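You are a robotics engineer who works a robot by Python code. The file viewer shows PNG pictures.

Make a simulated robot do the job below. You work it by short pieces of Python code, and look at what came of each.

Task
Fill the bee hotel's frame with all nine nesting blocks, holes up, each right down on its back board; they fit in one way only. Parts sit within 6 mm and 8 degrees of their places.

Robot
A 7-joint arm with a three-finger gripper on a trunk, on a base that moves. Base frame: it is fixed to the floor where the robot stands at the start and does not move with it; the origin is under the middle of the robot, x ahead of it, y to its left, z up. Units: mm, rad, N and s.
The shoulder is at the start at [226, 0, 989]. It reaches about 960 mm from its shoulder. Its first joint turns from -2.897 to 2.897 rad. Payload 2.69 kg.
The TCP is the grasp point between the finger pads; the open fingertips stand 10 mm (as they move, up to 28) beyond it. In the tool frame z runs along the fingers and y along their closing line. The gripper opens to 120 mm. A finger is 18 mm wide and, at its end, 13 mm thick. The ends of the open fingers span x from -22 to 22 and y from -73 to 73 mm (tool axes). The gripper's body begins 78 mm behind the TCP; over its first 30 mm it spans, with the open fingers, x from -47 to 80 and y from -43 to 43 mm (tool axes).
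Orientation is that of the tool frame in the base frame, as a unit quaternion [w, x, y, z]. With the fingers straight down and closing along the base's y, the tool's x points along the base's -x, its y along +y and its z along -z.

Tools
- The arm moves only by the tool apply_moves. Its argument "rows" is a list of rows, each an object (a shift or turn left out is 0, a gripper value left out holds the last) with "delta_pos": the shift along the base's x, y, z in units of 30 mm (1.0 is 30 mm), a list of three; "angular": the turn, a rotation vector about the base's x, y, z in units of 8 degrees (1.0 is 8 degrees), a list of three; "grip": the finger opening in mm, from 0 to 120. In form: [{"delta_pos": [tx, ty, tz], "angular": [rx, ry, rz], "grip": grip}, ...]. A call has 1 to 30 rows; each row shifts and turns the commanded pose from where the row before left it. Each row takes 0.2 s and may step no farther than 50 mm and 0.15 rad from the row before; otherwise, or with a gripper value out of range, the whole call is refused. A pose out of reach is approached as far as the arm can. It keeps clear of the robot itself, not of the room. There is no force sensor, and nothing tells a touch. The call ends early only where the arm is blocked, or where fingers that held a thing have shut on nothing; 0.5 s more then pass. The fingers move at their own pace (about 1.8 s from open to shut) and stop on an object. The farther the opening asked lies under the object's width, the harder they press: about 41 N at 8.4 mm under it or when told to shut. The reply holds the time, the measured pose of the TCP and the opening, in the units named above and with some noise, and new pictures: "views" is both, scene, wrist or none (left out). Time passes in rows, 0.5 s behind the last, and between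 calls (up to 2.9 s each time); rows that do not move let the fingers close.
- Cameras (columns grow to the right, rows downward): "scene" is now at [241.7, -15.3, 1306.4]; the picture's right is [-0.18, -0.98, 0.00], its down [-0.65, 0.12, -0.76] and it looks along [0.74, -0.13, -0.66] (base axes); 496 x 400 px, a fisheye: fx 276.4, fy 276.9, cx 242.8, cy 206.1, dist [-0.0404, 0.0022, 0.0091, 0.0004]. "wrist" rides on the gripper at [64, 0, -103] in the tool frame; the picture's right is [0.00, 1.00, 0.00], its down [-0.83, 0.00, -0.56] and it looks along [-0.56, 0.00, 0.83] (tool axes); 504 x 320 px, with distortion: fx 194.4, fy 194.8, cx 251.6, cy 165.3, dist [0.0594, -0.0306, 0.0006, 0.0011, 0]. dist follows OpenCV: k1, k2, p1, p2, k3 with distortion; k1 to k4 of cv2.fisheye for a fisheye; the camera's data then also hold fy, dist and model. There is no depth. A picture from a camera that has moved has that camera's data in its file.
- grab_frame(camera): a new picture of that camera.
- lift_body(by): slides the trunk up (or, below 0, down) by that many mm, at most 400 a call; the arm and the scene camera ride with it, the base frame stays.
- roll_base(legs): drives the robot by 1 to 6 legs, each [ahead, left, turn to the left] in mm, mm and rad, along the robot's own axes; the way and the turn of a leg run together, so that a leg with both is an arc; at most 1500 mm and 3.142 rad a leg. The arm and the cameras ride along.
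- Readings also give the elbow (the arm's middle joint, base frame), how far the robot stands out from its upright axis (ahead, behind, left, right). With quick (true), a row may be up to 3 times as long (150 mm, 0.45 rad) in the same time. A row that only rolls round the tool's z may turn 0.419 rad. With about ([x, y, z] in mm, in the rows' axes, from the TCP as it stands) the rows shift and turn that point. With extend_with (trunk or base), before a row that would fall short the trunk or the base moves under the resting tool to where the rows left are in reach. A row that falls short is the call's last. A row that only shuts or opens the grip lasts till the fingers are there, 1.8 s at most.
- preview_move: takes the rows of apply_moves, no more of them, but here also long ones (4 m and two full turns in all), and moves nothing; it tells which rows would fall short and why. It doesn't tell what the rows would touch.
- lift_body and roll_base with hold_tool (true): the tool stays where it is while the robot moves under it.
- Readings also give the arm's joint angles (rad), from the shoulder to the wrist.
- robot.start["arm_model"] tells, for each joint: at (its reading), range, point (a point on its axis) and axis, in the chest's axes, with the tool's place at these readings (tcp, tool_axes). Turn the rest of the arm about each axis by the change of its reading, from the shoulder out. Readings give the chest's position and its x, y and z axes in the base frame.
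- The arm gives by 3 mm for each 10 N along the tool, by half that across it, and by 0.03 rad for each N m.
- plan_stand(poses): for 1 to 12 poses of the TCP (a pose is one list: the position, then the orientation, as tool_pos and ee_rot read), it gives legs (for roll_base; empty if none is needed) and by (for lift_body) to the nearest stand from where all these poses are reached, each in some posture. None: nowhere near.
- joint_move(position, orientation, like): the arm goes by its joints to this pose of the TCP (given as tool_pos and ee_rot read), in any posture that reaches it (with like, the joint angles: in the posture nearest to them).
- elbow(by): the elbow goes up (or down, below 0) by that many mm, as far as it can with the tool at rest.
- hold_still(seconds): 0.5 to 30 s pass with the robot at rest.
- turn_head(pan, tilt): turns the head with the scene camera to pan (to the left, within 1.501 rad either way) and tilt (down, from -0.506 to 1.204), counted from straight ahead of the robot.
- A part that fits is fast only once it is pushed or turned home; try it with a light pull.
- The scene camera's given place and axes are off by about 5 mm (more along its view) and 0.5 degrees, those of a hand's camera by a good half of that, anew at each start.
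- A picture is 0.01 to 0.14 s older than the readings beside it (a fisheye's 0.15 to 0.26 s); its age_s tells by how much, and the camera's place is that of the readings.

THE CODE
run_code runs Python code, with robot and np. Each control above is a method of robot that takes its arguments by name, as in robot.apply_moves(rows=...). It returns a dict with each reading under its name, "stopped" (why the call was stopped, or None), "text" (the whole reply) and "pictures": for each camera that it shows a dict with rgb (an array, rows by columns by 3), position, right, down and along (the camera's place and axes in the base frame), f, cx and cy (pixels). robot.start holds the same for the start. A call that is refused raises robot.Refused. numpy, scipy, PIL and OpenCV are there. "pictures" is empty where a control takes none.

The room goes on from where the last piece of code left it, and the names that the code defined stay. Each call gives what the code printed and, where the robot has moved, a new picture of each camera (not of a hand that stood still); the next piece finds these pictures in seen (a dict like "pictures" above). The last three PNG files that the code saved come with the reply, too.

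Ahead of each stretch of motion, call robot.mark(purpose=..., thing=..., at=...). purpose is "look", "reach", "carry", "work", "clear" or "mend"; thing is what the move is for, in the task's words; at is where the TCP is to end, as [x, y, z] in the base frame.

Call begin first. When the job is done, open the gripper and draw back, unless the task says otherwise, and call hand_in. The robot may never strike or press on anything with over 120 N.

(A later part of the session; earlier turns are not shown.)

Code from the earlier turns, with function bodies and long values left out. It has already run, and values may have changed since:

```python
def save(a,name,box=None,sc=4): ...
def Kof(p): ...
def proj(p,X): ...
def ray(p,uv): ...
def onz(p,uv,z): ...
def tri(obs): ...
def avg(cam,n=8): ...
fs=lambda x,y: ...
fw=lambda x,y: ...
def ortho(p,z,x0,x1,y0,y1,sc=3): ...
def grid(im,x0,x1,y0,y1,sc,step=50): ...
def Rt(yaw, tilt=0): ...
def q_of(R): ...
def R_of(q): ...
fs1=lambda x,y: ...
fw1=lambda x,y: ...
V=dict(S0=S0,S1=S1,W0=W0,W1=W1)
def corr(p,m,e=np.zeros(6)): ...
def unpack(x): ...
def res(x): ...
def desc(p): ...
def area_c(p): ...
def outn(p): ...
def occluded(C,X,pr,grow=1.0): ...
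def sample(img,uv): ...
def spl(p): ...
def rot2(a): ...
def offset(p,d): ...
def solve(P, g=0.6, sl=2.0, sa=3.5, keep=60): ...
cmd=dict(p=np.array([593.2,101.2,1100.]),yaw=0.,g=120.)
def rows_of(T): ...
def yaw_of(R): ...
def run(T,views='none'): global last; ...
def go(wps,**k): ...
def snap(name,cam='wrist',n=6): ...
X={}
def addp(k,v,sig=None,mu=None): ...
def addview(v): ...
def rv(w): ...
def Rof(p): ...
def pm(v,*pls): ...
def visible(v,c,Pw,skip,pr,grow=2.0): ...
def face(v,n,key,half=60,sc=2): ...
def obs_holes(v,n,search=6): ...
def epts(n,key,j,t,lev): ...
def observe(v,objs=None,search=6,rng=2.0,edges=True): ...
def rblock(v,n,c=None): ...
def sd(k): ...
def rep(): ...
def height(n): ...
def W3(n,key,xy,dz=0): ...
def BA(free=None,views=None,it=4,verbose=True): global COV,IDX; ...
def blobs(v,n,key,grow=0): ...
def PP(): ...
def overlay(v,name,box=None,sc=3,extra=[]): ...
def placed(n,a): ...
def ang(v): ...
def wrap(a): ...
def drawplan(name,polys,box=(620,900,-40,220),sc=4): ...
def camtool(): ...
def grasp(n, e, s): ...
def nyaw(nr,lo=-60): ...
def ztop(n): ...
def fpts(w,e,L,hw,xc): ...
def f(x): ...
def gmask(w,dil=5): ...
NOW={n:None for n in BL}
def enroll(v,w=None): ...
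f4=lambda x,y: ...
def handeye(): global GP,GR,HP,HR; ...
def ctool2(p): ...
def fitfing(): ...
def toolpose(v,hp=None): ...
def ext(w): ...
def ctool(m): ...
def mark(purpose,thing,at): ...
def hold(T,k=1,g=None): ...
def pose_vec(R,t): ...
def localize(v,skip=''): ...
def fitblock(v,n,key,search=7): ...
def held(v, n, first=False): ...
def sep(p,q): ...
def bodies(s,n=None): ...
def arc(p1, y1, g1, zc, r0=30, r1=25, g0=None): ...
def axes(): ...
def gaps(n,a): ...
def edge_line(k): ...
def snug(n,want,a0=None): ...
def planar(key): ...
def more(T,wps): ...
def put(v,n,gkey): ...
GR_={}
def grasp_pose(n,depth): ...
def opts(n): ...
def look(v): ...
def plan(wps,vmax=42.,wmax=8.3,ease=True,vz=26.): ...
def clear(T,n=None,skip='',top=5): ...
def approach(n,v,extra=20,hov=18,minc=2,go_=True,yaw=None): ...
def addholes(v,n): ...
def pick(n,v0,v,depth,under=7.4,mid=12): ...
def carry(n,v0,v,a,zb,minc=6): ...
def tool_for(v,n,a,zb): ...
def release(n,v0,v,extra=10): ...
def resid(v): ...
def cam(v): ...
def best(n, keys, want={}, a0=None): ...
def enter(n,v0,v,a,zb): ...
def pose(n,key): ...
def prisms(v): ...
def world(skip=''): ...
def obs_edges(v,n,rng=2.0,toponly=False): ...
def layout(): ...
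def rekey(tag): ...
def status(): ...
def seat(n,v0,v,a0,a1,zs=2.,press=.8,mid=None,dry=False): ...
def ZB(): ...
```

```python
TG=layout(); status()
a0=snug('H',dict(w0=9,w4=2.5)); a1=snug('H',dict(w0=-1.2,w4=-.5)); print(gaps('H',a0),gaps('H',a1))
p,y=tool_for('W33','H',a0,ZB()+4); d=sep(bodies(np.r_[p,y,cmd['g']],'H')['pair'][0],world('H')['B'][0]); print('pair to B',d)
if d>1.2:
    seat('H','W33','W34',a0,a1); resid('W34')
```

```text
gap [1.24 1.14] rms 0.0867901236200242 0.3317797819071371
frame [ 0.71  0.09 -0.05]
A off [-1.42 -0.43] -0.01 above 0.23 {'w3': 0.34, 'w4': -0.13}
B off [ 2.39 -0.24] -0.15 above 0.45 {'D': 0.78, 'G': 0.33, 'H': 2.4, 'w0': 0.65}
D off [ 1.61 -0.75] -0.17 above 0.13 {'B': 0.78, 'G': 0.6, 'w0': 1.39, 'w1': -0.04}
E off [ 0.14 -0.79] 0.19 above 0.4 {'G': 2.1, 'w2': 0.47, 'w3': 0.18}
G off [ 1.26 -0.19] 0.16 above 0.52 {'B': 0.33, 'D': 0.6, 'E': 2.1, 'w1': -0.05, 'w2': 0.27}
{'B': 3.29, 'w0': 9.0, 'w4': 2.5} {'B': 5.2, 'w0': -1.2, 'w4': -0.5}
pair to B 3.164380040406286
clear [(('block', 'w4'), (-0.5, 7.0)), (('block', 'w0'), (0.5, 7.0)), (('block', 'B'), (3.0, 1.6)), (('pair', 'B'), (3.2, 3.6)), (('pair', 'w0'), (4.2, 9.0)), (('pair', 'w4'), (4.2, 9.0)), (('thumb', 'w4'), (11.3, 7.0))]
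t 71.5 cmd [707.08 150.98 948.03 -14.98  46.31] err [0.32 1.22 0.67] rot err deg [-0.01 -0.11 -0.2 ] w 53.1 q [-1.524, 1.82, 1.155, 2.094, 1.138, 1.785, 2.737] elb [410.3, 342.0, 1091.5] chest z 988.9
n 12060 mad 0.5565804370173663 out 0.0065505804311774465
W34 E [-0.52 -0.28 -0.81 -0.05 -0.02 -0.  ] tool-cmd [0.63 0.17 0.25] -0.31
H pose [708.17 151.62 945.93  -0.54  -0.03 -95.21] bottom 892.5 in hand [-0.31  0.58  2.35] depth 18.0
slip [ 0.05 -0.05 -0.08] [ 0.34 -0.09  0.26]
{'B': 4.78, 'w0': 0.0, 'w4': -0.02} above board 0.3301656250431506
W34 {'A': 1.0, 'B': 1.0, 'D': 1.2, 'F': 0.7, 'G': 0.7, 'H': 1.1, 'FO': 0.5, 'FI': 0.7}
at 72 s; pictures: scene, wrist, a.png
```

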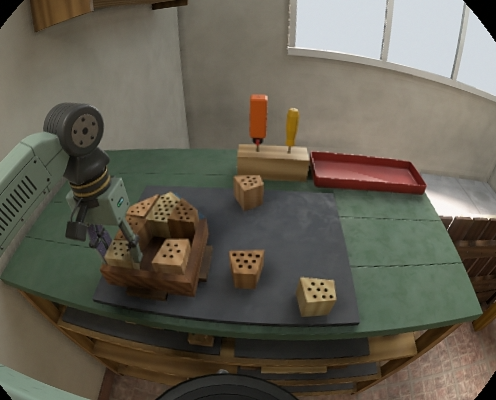

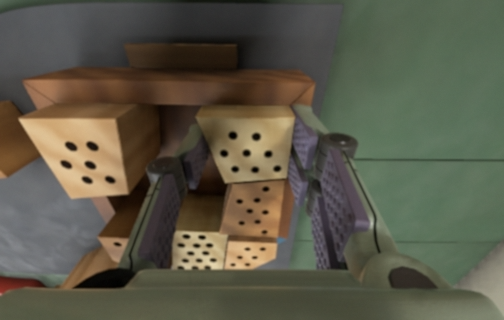

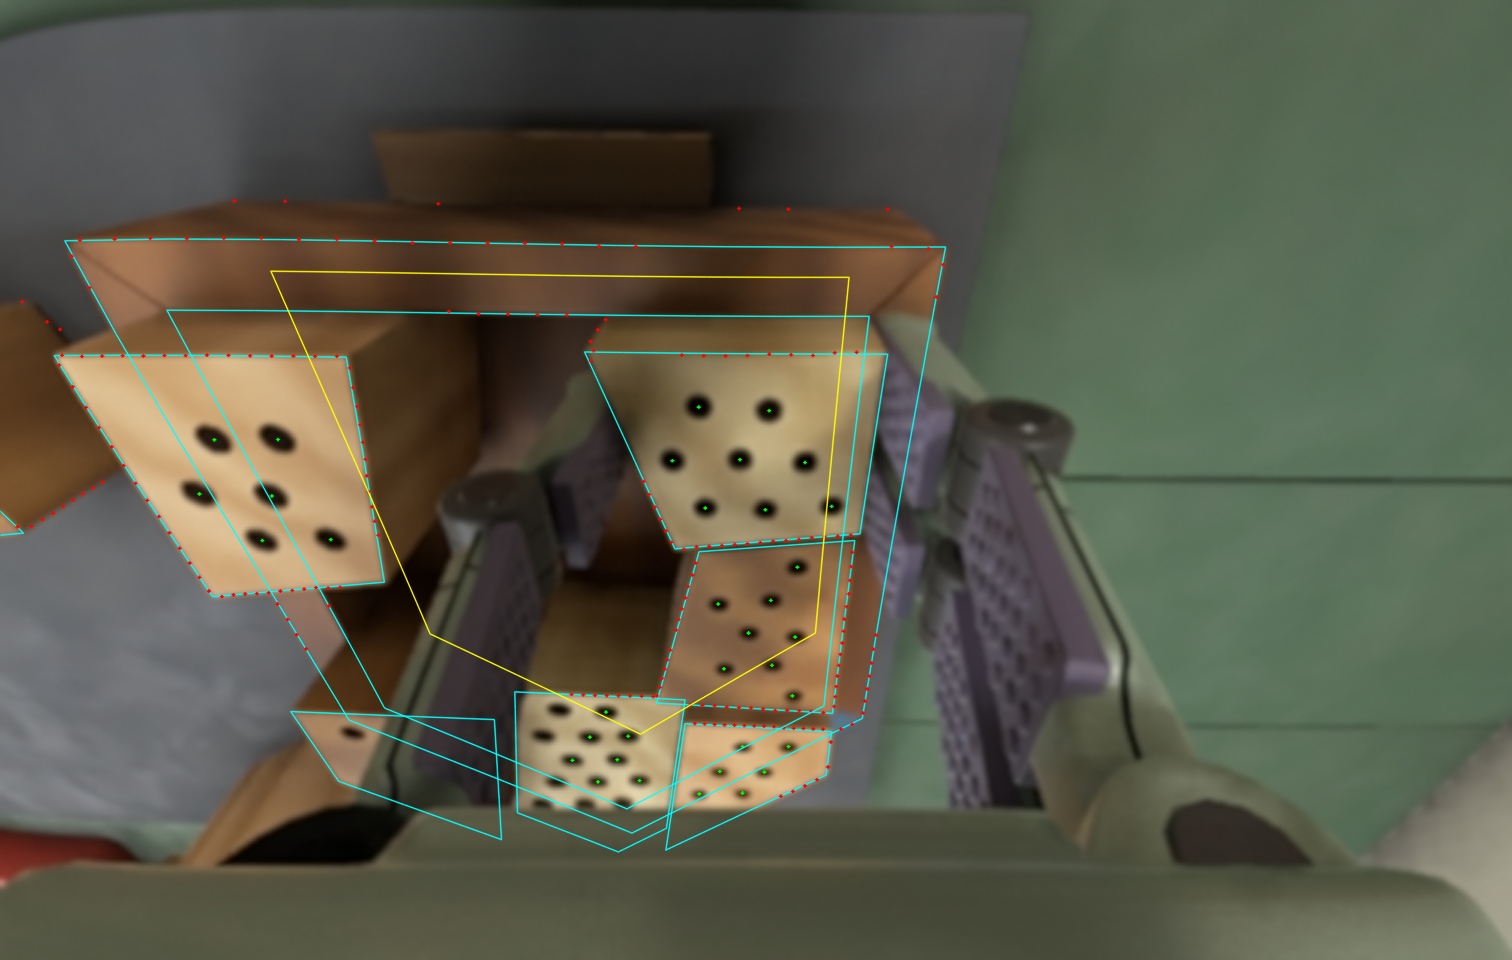

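```python
release('H','W34','W35'); TG=layout(); status(); opts('F')
GR_['F']=(0,28)
approach('F','W36',minc=1.5)
```

```text
t 72.5 cmd [707.7  151.26 948.77 -14.98  63.1 ] err [ 0.6   0.74 -1.27] rot err deg [-0.01 -0.11 -0.2 ] w 63.0 q [-1.525, 1.819, 1.155, 2.093, 1.14, 1.787, 2.74] elb [413.1, 343.6, 1091.3] chest z 988.8
n 12354 mad 0.560806021645448 out 0.006232799093411041
tool [707.95 152.54 948.03] tool-cmd [ 0.25  1.27 -0.75]
H pose [708.39 151.38 945.68  -0.03   0.01 -95.  ] bottom 892.3 {'B': 4.46, 'w0': 0.25, 'w4': 0.44}
gap [1.25 1.15] rms 0.09292453132726133 0.3377075995282892
frame [0.84 0.15 0.04]
A off [-1.41 -0.65] -0.15 above 0.16 {'w3': 0.08, 'w4': -0.08}
B off [ 2.41 -0.36] -0.32 above 0.4 {'D': 0.26, 'G': 0.39, 'H': 4.46, 'w0': 0.8}
D off [ 1.14 -0.98] -0.06 above 0.24 {'B': 0.26, 'G': 0.75, 'w0': 1.74, 'w1': 0.53}
E off [-0.08 -0.9 ] 0.12 above 0.4 {'G': 1.83, 'w2': 0.54, 'w3': 0.05}
G off [ 1.05 -0.49] -0.09 above 0.55 {'B': 0.39, 'D': 0.75, 'E': 1.83, 'w1': 0.37, 'w2': 0.15}
H off [-0.49  0.88] -0.18 above 0.13 {'B': 4.46, 'w0': 0.25, 'w4': 0.44}
F edge 0 L 63 s 22 w 51.4 thumb 9.0 com 7.8 yaw 260 -> 261
F edge 0 L 63 s 31 w 52.4 thumb 8.9 com -1.2 yaw 260 -> 261
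F edge 0 L 63 s 41 w 53.0 thumb 4.5 com -11.2 yaw 260 -> 261
F edge 1 L 56 s 20 w 59.8 thumb -0.2 com 12.5 yaw 152 -> 153
F edge 1 L 56 s 28 w 59.8 thumb -8.2 com 4.5 yaw 152 -> 153
F edge 1 L 56 s 36 w 55.9 thumb -9.0 com -3.5 yaw 152 -> 153
F edge 2 L 37 s 13 w 52.8 thumb -8.9 com 5.8 yaw 74 -> 74
F edge 2 L 37 s 19 w 52.2 thumb -8.9 com -0.2 yaw 74 -> 74
F edge 2 L 37 s 24 w 51.6 thumb -8.8 com -5.2 yaw 74 -> 74
F edge 3 L 50 s 17 w 55.2 thumb 9.0 com 4.5 yaw 0 -> 1
F edge 3 L 50 s 25 w 59.4 thumb 8.9 com -3.5 yaw 0 -> 1
F edge 3 L 50 s 32 w 62.1 thumb 6.9 com -10.5 yaw 0 -> 1
37 [662.02 -71.34 964.14] 260.4399974470567 52.030124298149794 every row is in reach
clear [(('thumb', 'H'), (3.9, 0.0)), (('pair', 'H'), (4.3, 1.8)), (('pair', 'w0'), (5.9, 0.0)), (('pair', 'w4'), (5.9, 0.0)), (('pair', 'B'), (5.9, 1.6))]
t 80.7 cmd [662.02 -71.34 964.14 260.44  72.03] err [-0.92  0.74 -0.14] rot err deg [-0.16  0.01 -0.17] w 72.5 q [-1.094, 2.021, 1.079, 2.264, 0.916, 1.618, -2.7] elb [538.2, 264.3, 1160.1] chest z 988.5
n 12541 mad 0.5599021038596713 out 0.006139861255083327
W36 E [ 0.03  1.28 -0.24  0.16 -0.11 -0.01] tool-cmd [-1.01  0.    0.03]
F 47.34151722966283 [63.   55.77 37.17 49.61] [ 80.11  71.69 102.03 106.18] 2553.388972743013
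at 81 s; pictures: scene, wrist, a.png
```

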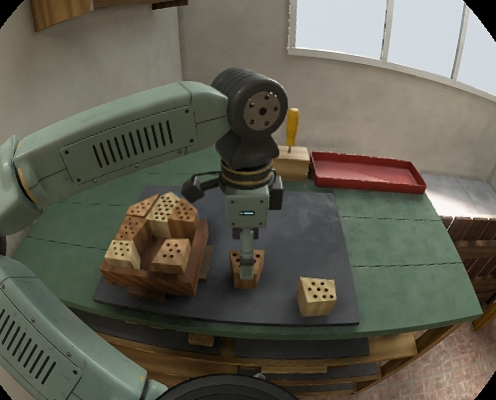

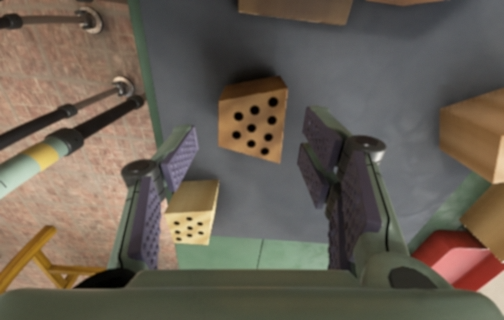

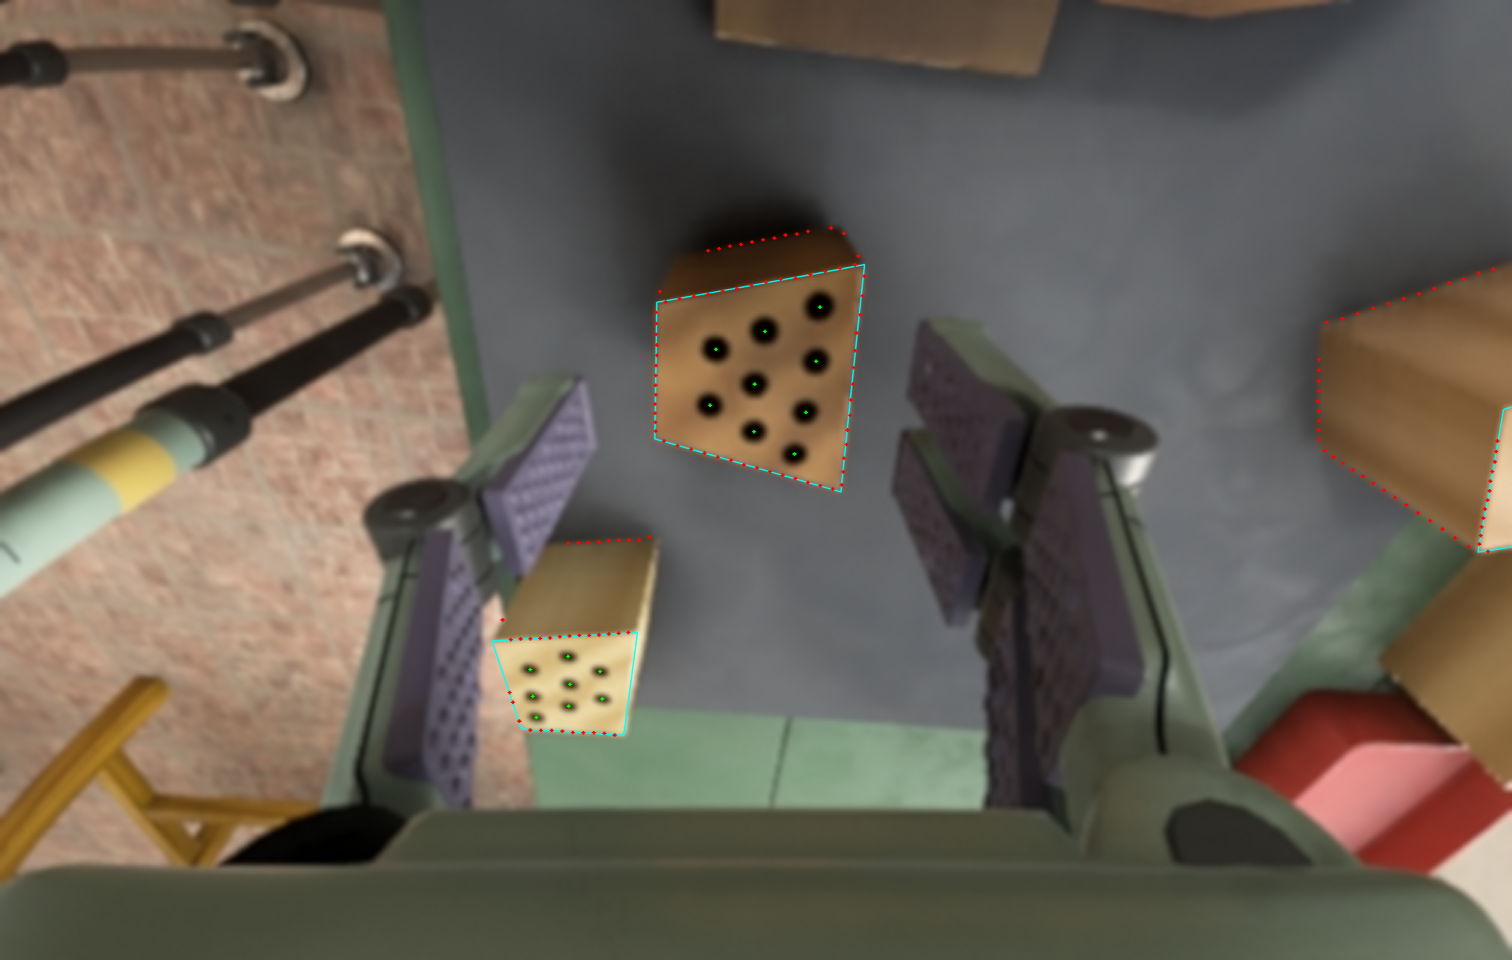

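```python
GR_['F']=(0,31)
if pick('F','W36','W37',12.5):
    TG=layout(); a=best('F',['H','A','B'],{'w4':6}); print(np.degrees(a[2]),gaps('F',a)); carry('F','W37','W38',a,X[NOW['A']][2]+8,minc=5)
```

```text
clear [(('thumb', 'F'), (5.0, 3.0)), (('pair', 'F'), (7.0, 3.0)), (('pair', 'w3'), (59.2, 0.0)), (('pair', 'I'), (72.0, 3.0)), (('pair', 'E'), (73.5, 0.0))]
t 82.7 cmd [662.4  -74.34 933.59 260.45  44.93] err [-1.6   1.44 -0.39] rot err deg [-0.07  0.09 -0.18] w 52.1 q [-1.086, 2.007, 1.15, 2.314, 0.972, 1.557, -2.719] elb [540.6, 269.1, 1151.0] chest z 988.5
n 12651 mad 0.5586705012569558 out 0.006244565646984428
W37 E [-0.49  0.16  0.35 -0.    0.07  0.03] tool-cmd [-1.05  0.5  -0.37] -0.26
F pose [659.62 -70.21 925.61   0.49   0.12  -0.34] bottom 878.3 in hand [ 3.29 -2.29  7.62] depth 12.8
width 52.33494124042703 52.1
gap [1.25 1.13] rms 0.08518698572575756 0.2899608476738246
0.07367372118967674 {'A': 3.55, 'B': 6.4, 'H': 3.55, 'w4': 6.12}
10 [ 704.39   96.51 1013.54] 260.8598152950608 every row is in reach
clear [(('block', 'A'), (8.8, 9.0)), (('block', 'H'), (12.9, 9.0)), (('block', 'B'), (16.6, 9.0)), (('block', 'w4'), (35.0, 9.0)), (('block', 'w3'), (36.7, 5.0))]
t 85.1 cmd [ 704.39   96.51 1013.54  260.86   44.93] err [-0.99  1.89  0.06] rot err deg [-0.07  0.09 -0.59] w 52.1 q [-1.401, 1.899, 1.016, 2.037, 1.002, 1.876, -2.22] elb [450.6, 324.3, 1119.3] chest z 989.0
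n 12997 mad 0.572568538232296 out 0.006847734092482881
W38 E [ 0.14 -0.91 -0.21 -0.21 -0.17 -0.  ] tool-cmd [-0.62  1.33  0.07] -0.68
F pose [ 702.07  101.82 1006.56   -0.15    0.1    -0.24] bottom 959.2 in hand [ 3.66 -2.37  7.04] depth 13.4
slip [ 0.37 -0.07 -0.57] [ 0.08 -0.47 -0.11]
{'A': 4.52, 'B': 5.32, 'H': 2.57, 'w4': 6.19}
at 85 s; pictures: scene, wrist, b.png, a.png
```

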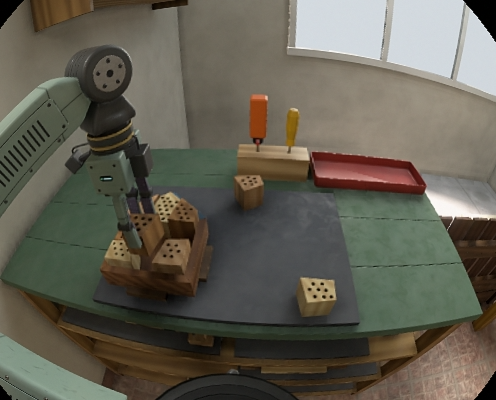

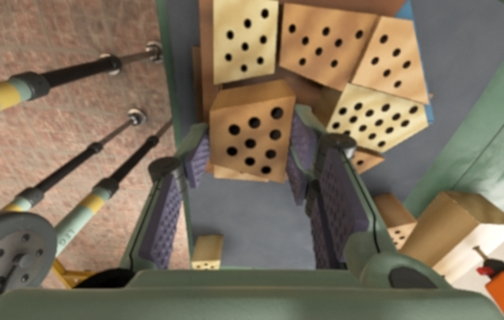

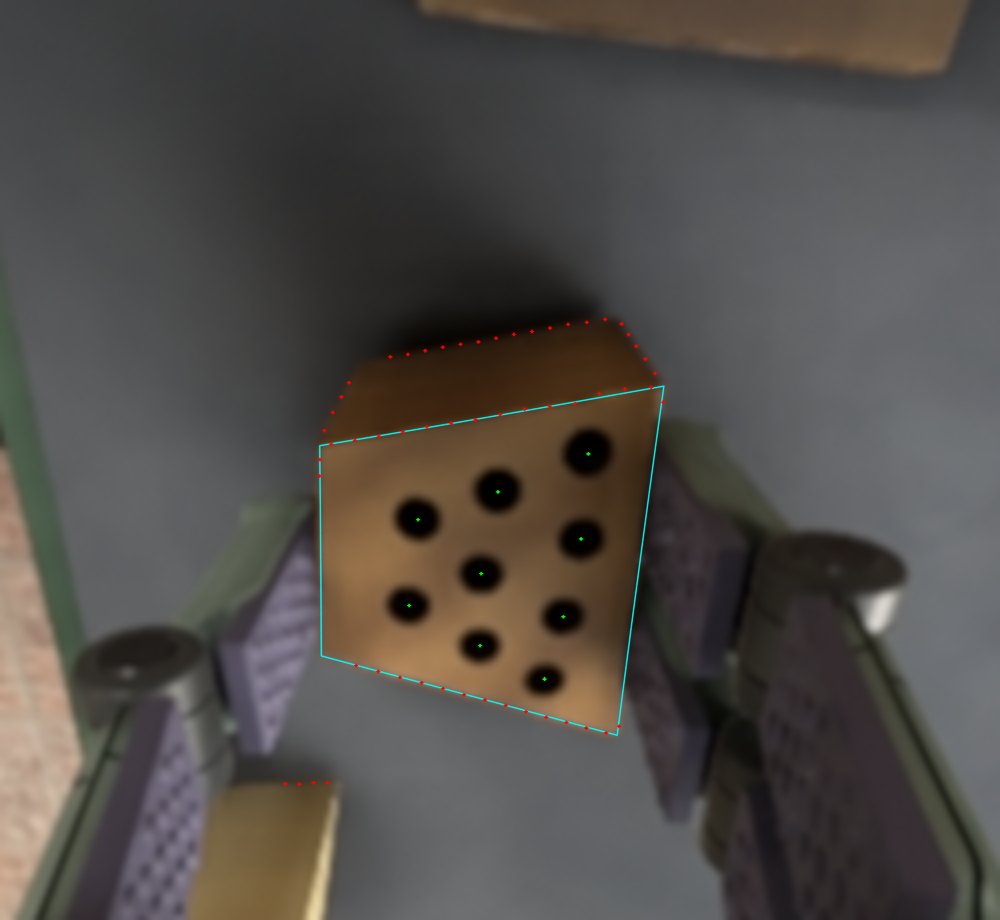

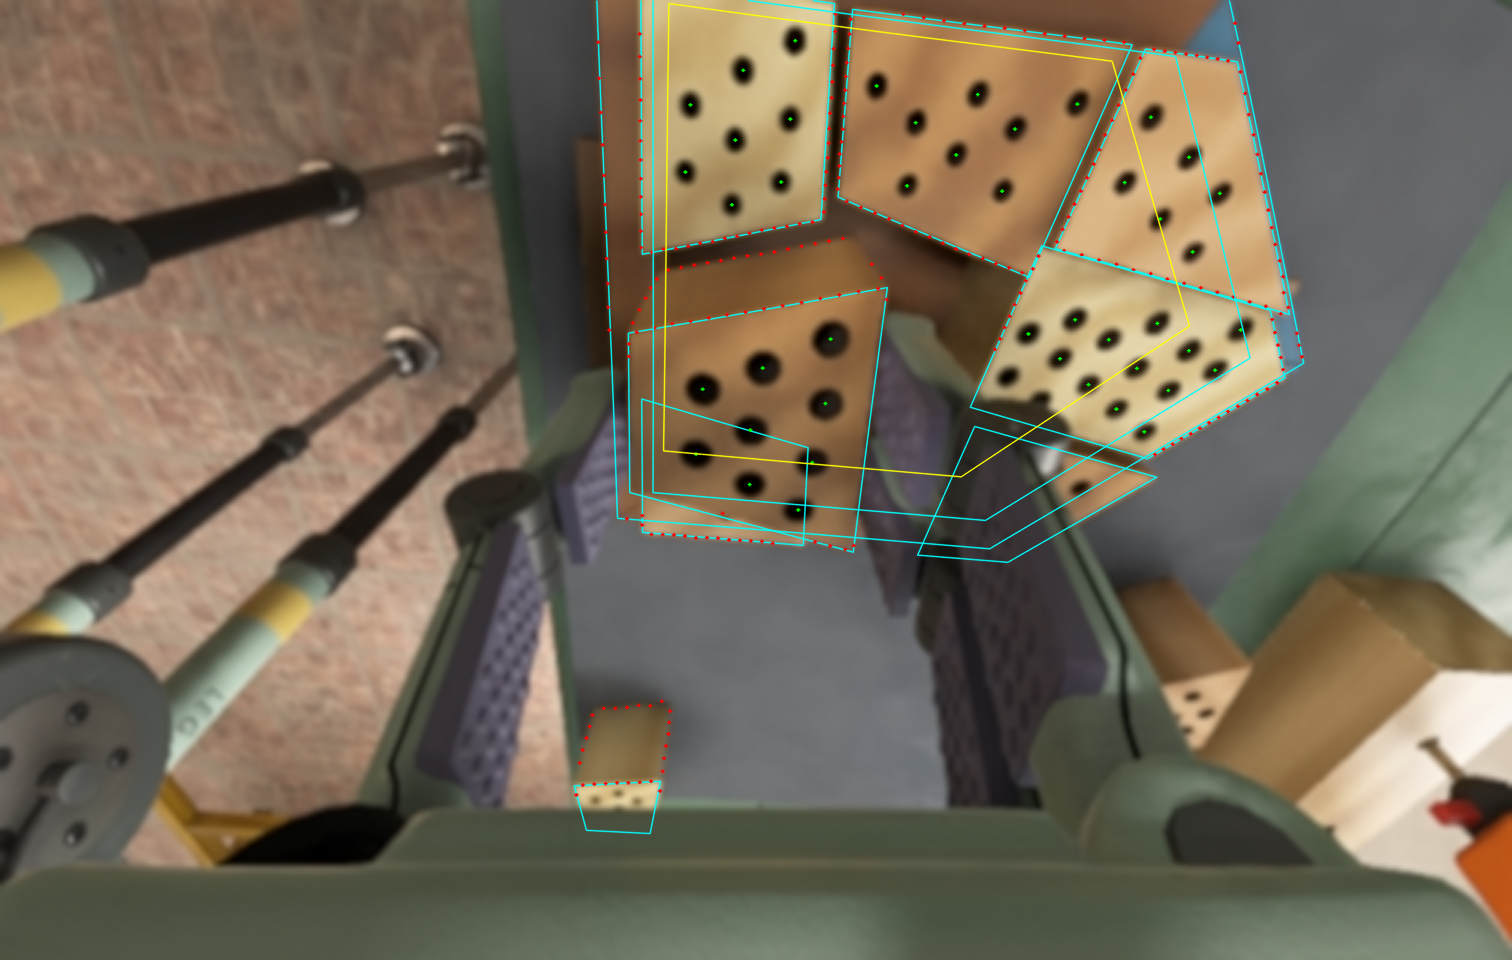

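```python
TG=layout(); status()
a0=best('F',['H','A','B'],{'w4':6}); a1=best('F',['H','A'],{'w4':-.6}); print(gaps('F',a0),gaps('F',a1))
bias=np.array([0,.7,-.002])
p,y=tool_for('W38','F',a0+bias,ZB()+4); d=sep(bodies(np.r_[p,y,cmd['g']],'F')['pair'][0],world('F')['B'][0]); print('pair to B',d)
if d>2:
    seat('F','W38','W39',a0+bias,a1+bias,press=.5); resid('W39')
```

```text
gap [1.23 1.13] rms 0.07803571094966971 0.279748738795899
frame [ 0.87  0.26 -0.03]
A off [-1.39 -0.67] -0.08 above 0.15 {'F': 4.52, 'w3': 0.09, 'w4': -0.07}
B off [ 2.39 -0.25] -0.12 above 0.49 {'D': 0.53, 'F': 5.32, 'G': 0.53, 'H': 4.61, 'w0': 0.64}
D off [ 1.37 -0.92] -0.02 above 0.14 {'B': 0.53, 'G': 0.86, 'w0': 1.64, 'w1': 0.27}
E off [-0.01 -0.98] 0.19 above 0.38 {'G': 1.8, 'w2': 0.39, 'w3': -0.05}
G off [ 1.21 -0.56] -0.12 above 0.5 {'B': 0.53, 'D': 0.86, 'E': 1.8, 'w1': 0.24, 'w2': -0.04}
H off [-0.69  0.92] -0.32 above 0.43 {'B': 4.61, 'F': 2.57, 'w0': 0.26, 'w4': 0.13}
{'A': 3.62, 'B': 6.29, 'H': 3.62, 'w4': 6.12} {'A': 2.01, 'B': 8.14, 'H': 2.0, 'w4': -0.48}
pair to B 9.207122641099033
clear [(('block', 'w4'), (0.4, 8.0)), (('block', 'A'), (1.5, 8.0)), (('block', 'H'), (2.3, 8.0)), (('thumb', 'w4'), (2.9, 10.0)), (('thumb', 'A'), (6.2, 3.6)), (('block', 'B'), (6.4, 1.4)), (('pair', 'B'), (9.2, 4.0))]
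t 87.3 cmd [697.56  97.81 946.91 261.02  44.93] err [-1.36  1.19  0.39] rot err deg [ 0.03  0.32 -0.27] w 52.1 q [-1.466, 1.871, 1.141, 2.175, 1.072, 1.731, -2.224] elb [433.5, 334.2, 1109.4] chest z 988.3
n 13306 mad 0.5805909517819228 out 0.007139636254321359
W39 E [ 0.18 -0.4  -0.03 -0.1  -0.14 -0.09] tool-cmd [-0.24  0.19  0.82] -0.25
F pose [695.56 101.74 940.39   0.22  -0.69   0.5 ] bottom 893.0 in hand [ 3.43 -2.32  7.33] depth 13.0
slip [-0.23  0.05  0.29] [-0.87  0.44 -0.14]
{'A': 1.48, 'B': 8.33, 'H': 2.44, 'w4': 0.22} above board 0.841285573275286
W39 {'A': 1.0, 'B': 1.0, 'D': 1.7, 'E': 0.8, 'F': 0.8, 'G': 0.7, 'H': 1.0, 'FO': 0.7, 'FI': 0.4}
at 87 s; pictures: scene, wrist, a.png
```

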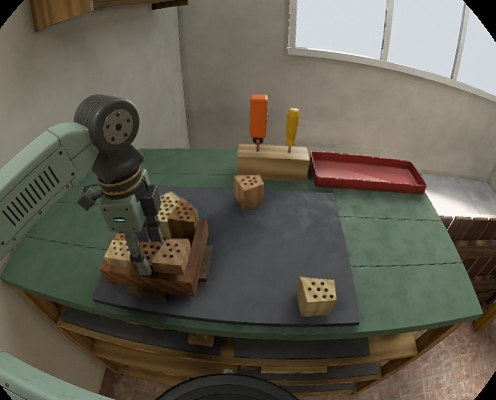

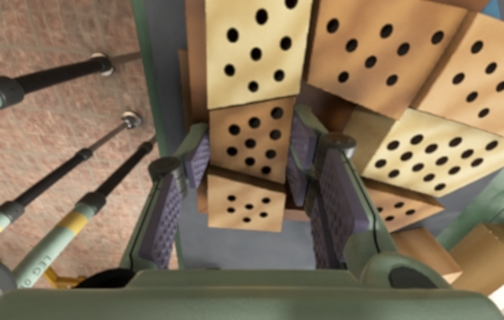

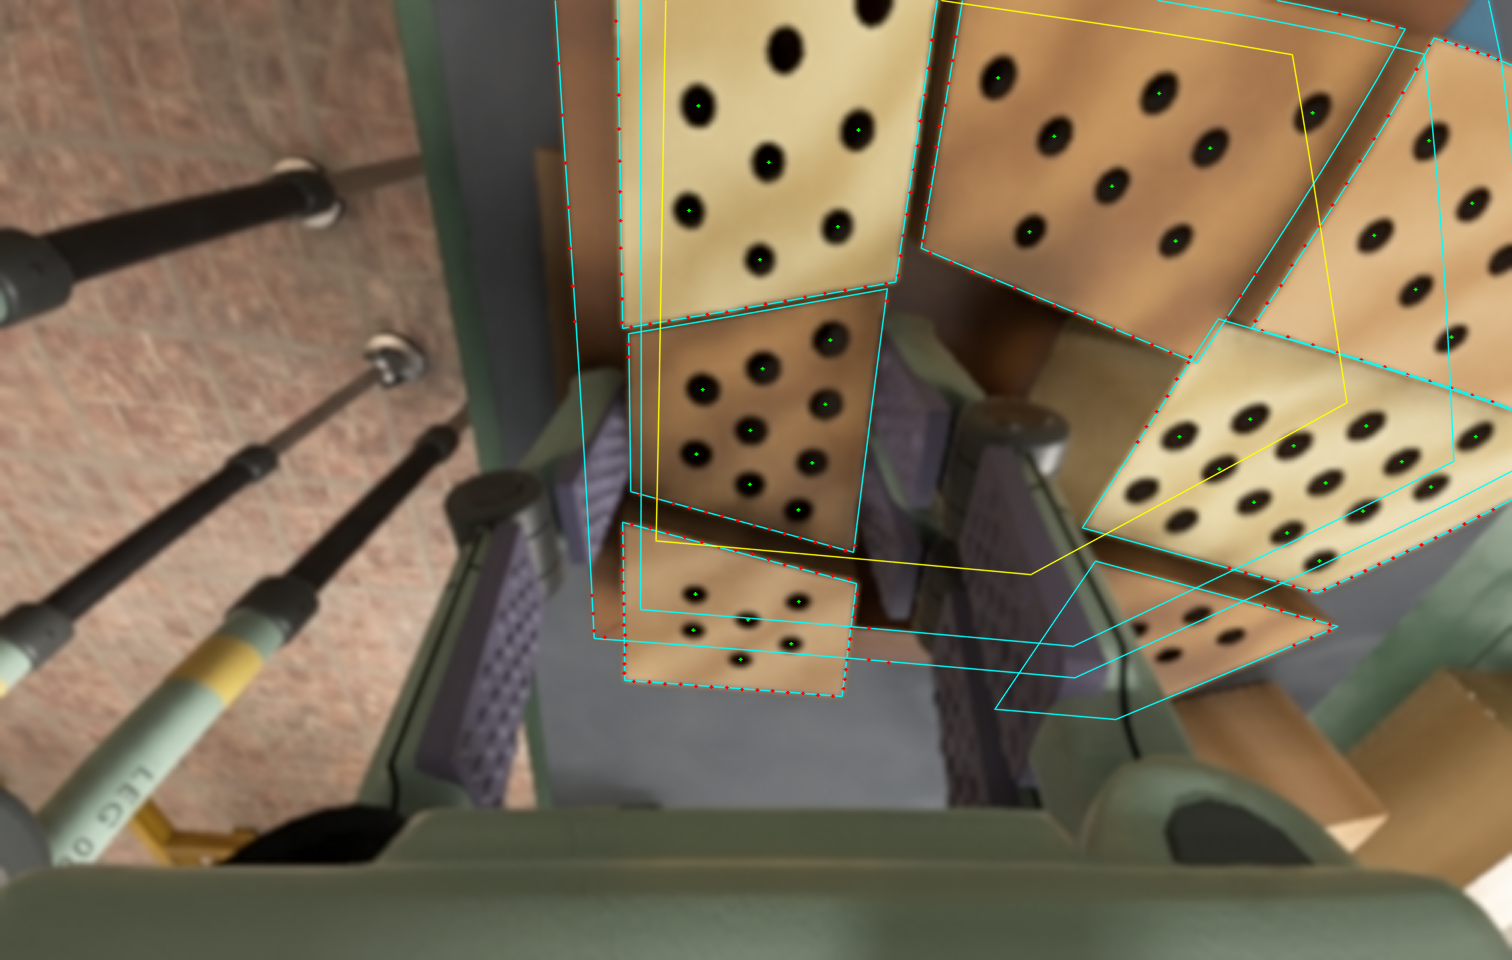

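```python
release('F','W39','W40',extra=9); TG=layout(); status(); opts('I')
def ZB(): return X['z'][2]+14.1
GR_['I']=(3,23.5)
approach('I','W41',minc=1.5)
```

```text
t 88.0 cmd [697.65  98.11 948.23 261.02  61.1 ] err [-1.55  0.89 -0.93] rot err deg [ 0.03  0.32 -0.27] w 61.4 q [-1.466, 1.873, 1.141, 2.173, 1.072, 1.731, -2.224] elb [433.5, 334.2, 1109.4] chest z 988.6
n 13624 mad 0.5896672095342916 out 0.007927187316500293
tool [697.23  97.99 947.49] tool-cmd [-0.42 -0.12 -0.74]
F pose [695.54 101.34 939.57   0.03  -0.09   0.88] bottom 892.2 {'A': 1.08, 'B': 8.49, 'H': 2.62, 'w4': 0.2}
gap [1.2  1.13] rms 0.07024545783717108 0.25859141391949125
frame [ 0.8   0.25 -0.02]
A off [-1.15 -0.78] 0.06 above 0.29 {'F': 1.08, 'w3': 0.08, 'w4': 0.22}
B off [ 2.4  -0.17] 0.04 above 0.55 {'D': 0.25, 'G': 0.3, 'H': 4.46, 'w0': 0.51}
D off [ 1.28 -0.68] 0.35 above 0.11 {'B': 0.25, 'G': 0.98, 'w0': 1.46, 'w1': -0.1}
E off [-0.01 -0.93] 0.03 above 0.38 {'G': 2.06, 'w2': 0.42, 'w3': 0.09}
F off [-1.03 -0.84] 0.61 above 0.03 {'A': 1.08, 'H': 2.62, 'w4': 0.2}
G off [ 1.23 -0.44] 0.12 above 0.42 {'B': 0.3, 'D': 0.98, 'E': 2.06, 'w1': 0.1, 'w2': 0.09}
H off [-0.61  0.9 ] -0.21 above 0.5 {'B': 4.46, 'F': 2.62, 'w0': 0.31, 'w4': 0.23}
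I edge 0 L 58 s 20 w 47.8 thumb -6.7 com 12.0 yaw 249 -> 250
I edge 0 L 58 s 29 w 46.6 thumb -9.0 com 3.0 yaw 249 -> 250
I edge 0 L 58 s 38 w 44.9 thumb -8.9 com -6.0 yaw 249 -> 250
I edge 1 L 39 s 14 w 56.0 thumb -9.0 com 5.1 yaw 164 -> 165
I edge 1 L 39 s 19 w 55.0 thumb -8.9 com 0.1 yaw 164 -> 165
I edge 1 L 39 s 25 w 53.9 thumb -9.0 com -5.9 yaw 164 -> 165
I edge 2 L 49 s 17 w 44.4 thumb 8.9 com 8.3 yaw 80 -> 81
I edge 2 L 49 s 24 w 45.7 thumb 8.8 com 1.3 yaw 80 -> 81
I edge 2 L 49 s 32 w 47.2 thumb 8.8 com -6.7 yaw 80 -> 81
I edge 3 L 50 s 17 w 54.3 thumb 8.9 com 3.7 yaw -5 -> -4
I edge 3 L 50 s 25 w 55.9 thumb 8.9 com -4.3 yaw -5 -> -4
I edge 3 L 50 s 32 w 55.9 thumb 2.1 com -11.3 yaw -5 -> -4
36 [ 580.94 -177.66  967.84] -5.358087648739428 55.59208834712312 every row is in reach
clear [(('thumb', 'F'), (4.1, 0.0)), (('pair', 'F'), (4.4, 1.6)), (('thumb', 'w4'), (5.2, 0.0)), (('thumb', 'A'), (6.5, 2.2)), (('pair', 'B'), (9.1, 0.0))]
t 95.7 cmd [ 580.94 -177.66  967.84   -5.36   75.59] err [-0.34  1.16 -1.44] rot err deg [ 0.34 -0.13 -0.6 ] w 73.6 q [-0.583, 1.862, 0.972, 2.325, 0.939, 1.775, 1.347] elb [664.2, 163.4, 1111.6] chest z 991.0
n 13769 mad 0.5904494883974033 out 0.007480572300094415
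W41 E [-0.78  0.32 -0.49 -0.17 -0.27  0.02] tool-cmd [-1.07  1.26 -0.46]
I 51.44264119935758 [58.07 38.95 48.59 49.65] [74.46 94.39 96.29 94.86] 2329.330563763656
at 96 s; pictures: scene, wrist, a.png
```

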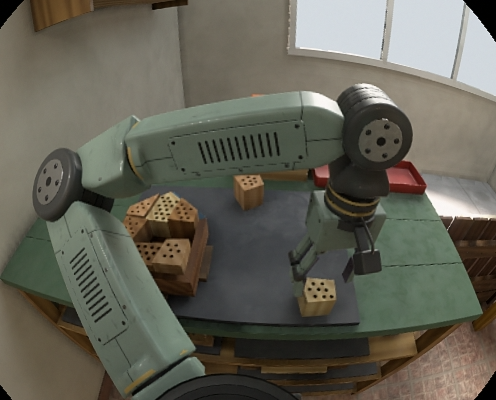

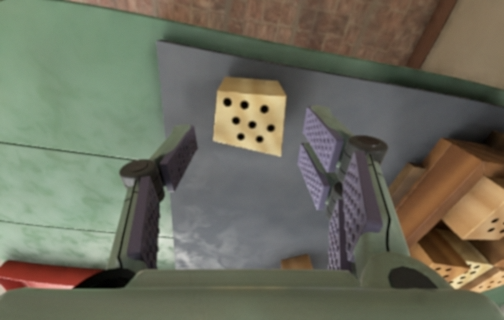

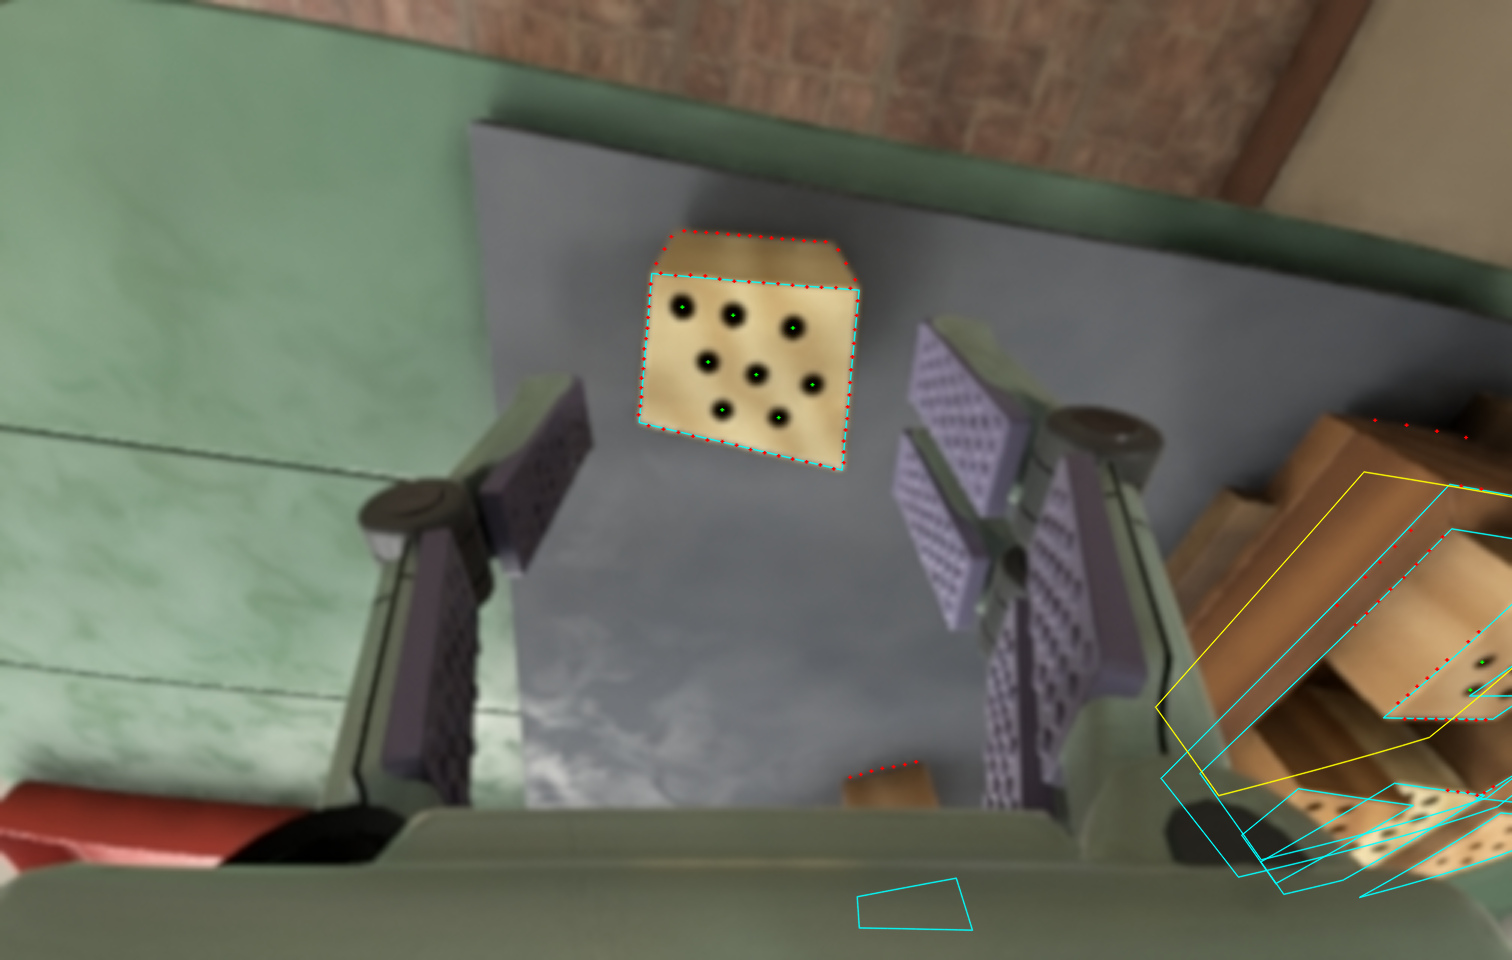

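```python
GR_['I']=(3,23)
def fing(v,n,a,zb,w=None):
    p,y=tool_for(v,n,a,zb); p=p+np.r_[(toolpose(v)[0]-V[v]['cmd']['p'])[:2],-.8]; Bd=bodies(np.r_[p,y,w or cmd['g']],n)
    o={(f,k):round(float(max(sep(Bd[f][0],q[0]),Bd[f][1]-q[2])),1) for f in('pair','thumb') for k,q in world(n).items()}
    return {k:d for k,d in o.items() if d<8}
if pick('I','W41','W42',16):
    TG=layout(); a=best('I',['E','A','G','F'],{'w3':4}); print(np.degrees(a[2]),gaps('I',a),fing('W42','I',a,ZB())); carry('I','W42','W43',a,X[NOW['A']][2]+7,minc=5)
```

```text
clear [(('pair', 'I'), (4.8, 3.0)), (('thumb', 'I'), (6.8, 3.0))]
t 97.6 cmd [ 581.58 -178.88  934.29   -5.35   48.13] err [-0.68  1.08 -0.39] rot err deg [ 0.33 -0.24 -0.5 ] w 55.8 q [-0.583, 1.822, 1.047, 2.382, 1.016, 1.73, 1.333] elb [671.9, 162.5, 1096.3] chest z 991.0
n 13853 mad 0.5893748466278491 out 0.007579585649317837
W42 E [-0.09 -0.32 -0.61 -0.05  0.03 -0.01] tool-cmd [-0.4   1.12 -1.17] -0.63
I pose [ 575.98 -175.25  929.53    0.14    0.47   -0.61] bottom 878.1 in hand [5.44 1.93 3.6 ] depth 16.4
width 55.52835099644332 55.8
gap [1.2  1.13] rms 0.06964802174717855 0.26358409083417933
0.8176467745414162 {'A': 2.39, 'E': 1.89, 'F': 1.92, 'G': 2.75, 'w3': 4.05} {('pair', 'F'): 1.9, ('pair', 'G'): 7.2, ('thumb', 'E'): 2.0, ('thumb', 'w3'): 3.9}
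12 [ 744.28   41.69 1012.65] -3.92601391422109 every row is in reach
clear [(('block', 'E'), (7.7, 11.0)), (('block', 'A'), (7.8, 11.0)), (('block', 'G'), (17.8, 11.0)), (('block', 'F'), (18.0, 11.0)), (('block', 'w3'), (34.0, 11.0))]
t 100.3 cmd [ 744.28   41.69 1012.65   -3.93   48.13] err [-0.38  1.21 -1.85] rot err deg [-0.11  0.12 -0.66] w 55.8 q [-1.178, 1.892, 1.061, 1.957, 1.054, 1.887, 2.274] elb [521.4, 299.5, 1118.3] chest z 991.4
n 14182 mad 0.5948855315569135 out 0.007826822733041885
W43 E [-0.52 -0.66 -0.74  0.13  0.    0.03] tool-cmd [ 0.27  0.75 -1.14] -0.62
I pose [ 739.37   44.75 1007.85   -0.29    0.97    0.66] bottom 956.4 in hand [5.34 1.89 3.68] depth 16.3
slip [-0.1  -0.04  0.08] [0.17 0.16 0.16]
{'A': 3.13, 'E': 0.91, 'F': 2.86, 'G': 1.76, 'w3': 3.83}
at 100 s; pictures: scene, wrist, b.png, a.png
```

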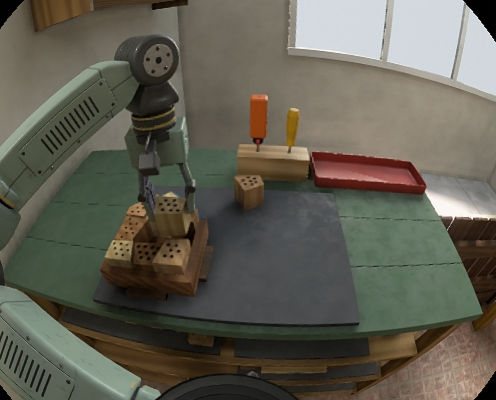

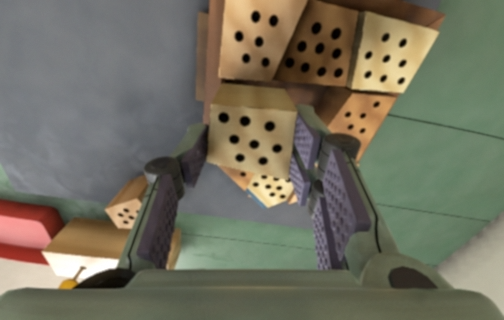

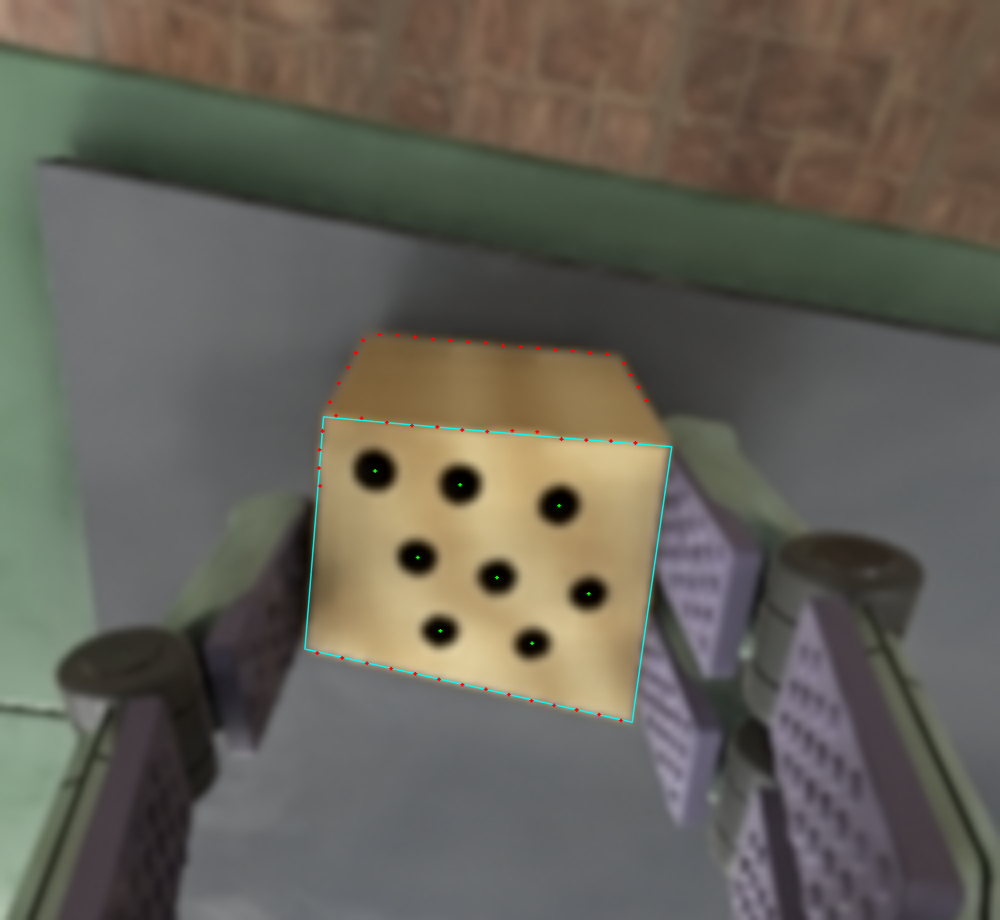

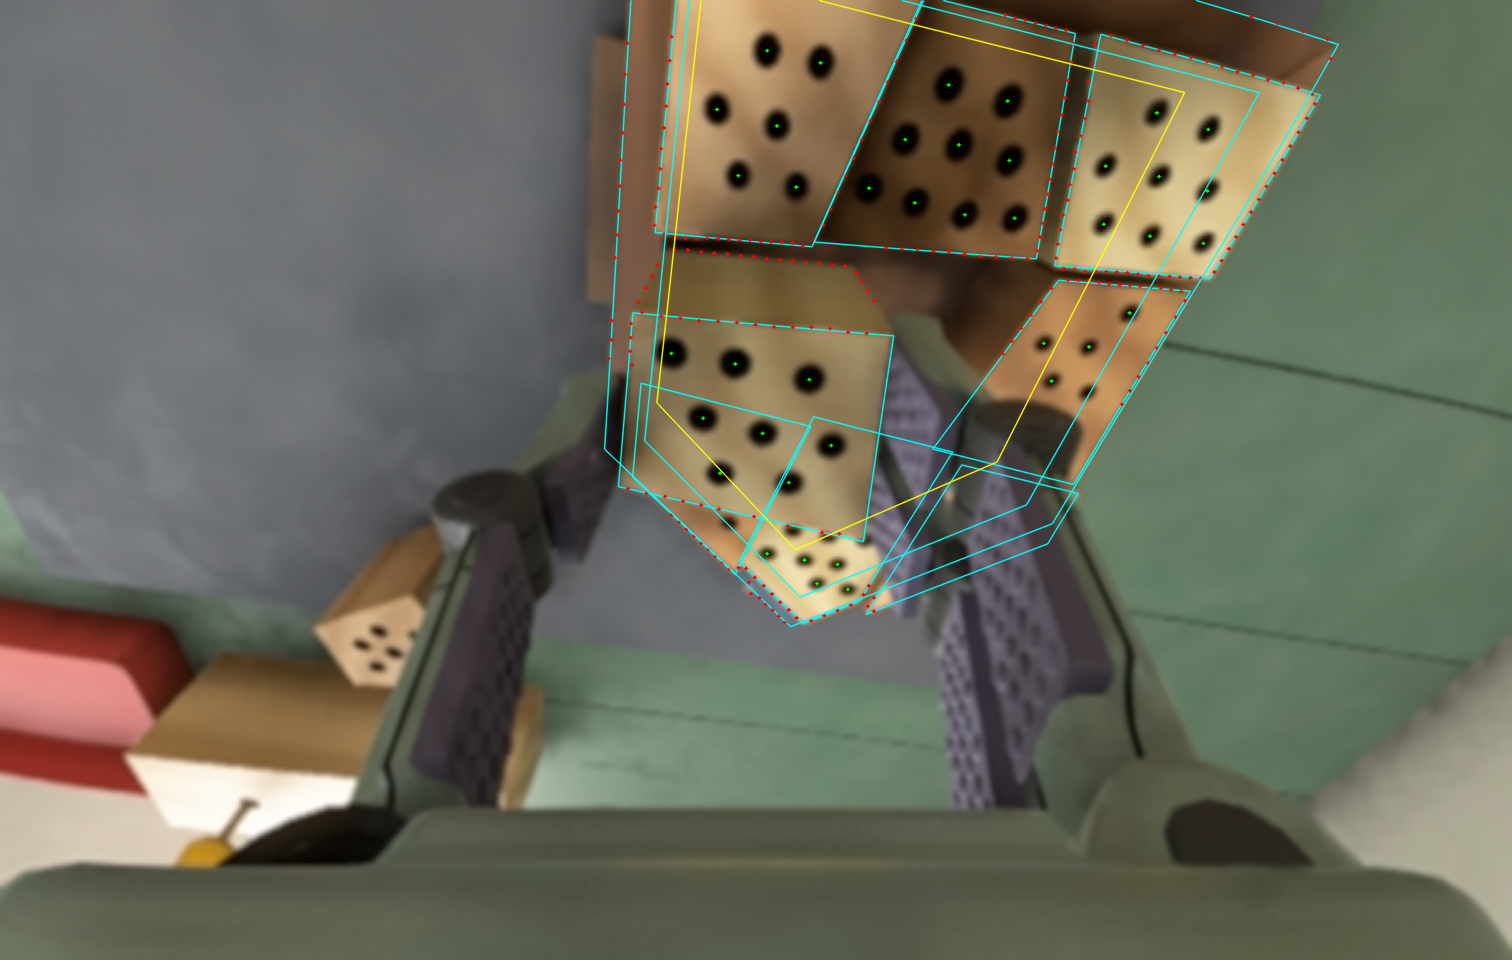

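```python
def under(v,n,f=1.):
    k='g'+v; return np.r_[W3(n,k,np.zeros((1,2)),-height(n)*f)[0,:2],X[k][5]]
print(gaps('I',under('W43','I')))
a=best('I',['E','A'],{'w3':5})-(under('W43','I',.8)-planar('gW43')); print(a-planar('gW43'))
ok=enter('I','W43','W44',a,X[NOW['A']][2]-5); print(ok,gaps('I',under('W44','I')))
a0=best('I',['E','A','G','F'],{'w3':3.5}); print(gaps('I',a0),fing('W44','I',a0,ZB()),a0-planar('gW44'))
```

```text
{'A': 2.31, 'E': 1.64, 'F': 2.04, 'G': 2.49, 'w3': 3.34}
[-0.17  1.66  0.01]
t 101.3 cmd [ 744.13   43.4  1000.79   -3.42   48.13] err [ 0.77  1.4  -2.79] rot err deg [ 0.12  0.23 -0.71] w 55.8 q [-1.185, 1.873, 1.079, 1.977, 1.073, 1.873, 2.267] elb [521.9, 298.7, 1113.8] chest z 991.4
n 14517 mad 0.5976421760967237 out 0.007577323138389475
W44 E [-0.76 -0.18  0.42  0.06  0.09 -0.06] tool-cmd [ 1.    1.57 -1.33] -0.67
I pose [739.81  47.25 996.11  -0.47   0.92   1.18] bottom 944.6 in hand [5.45 1.89 3.36] depth 16.6
slip [ 0.12  0.   -0.32] [ 0.08 -0.05 -0.07]
{'A': 3.44, 'E': 1.35, 'F': 2.82, 'G': 2.45, 'w3': 6.53}
True {'A': 2.68, 'E': 1.99, 'F': 2.06, 'G': 3.09, 'w3': 5.91}
{'A': 2.33, 'E': 1.89, 'F': 1.93, 'G': 2.71, 'w3': 3.55} {('pair', 'F'): 1.7, ('pair', 'G'): 7.2, ('thumb', 'E'): 2.0, ('thumb', 'w3'): 3.7} [-1.42 -2.72 -0.01]
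at 101 s; pictures: scene, wrist, b.png
```

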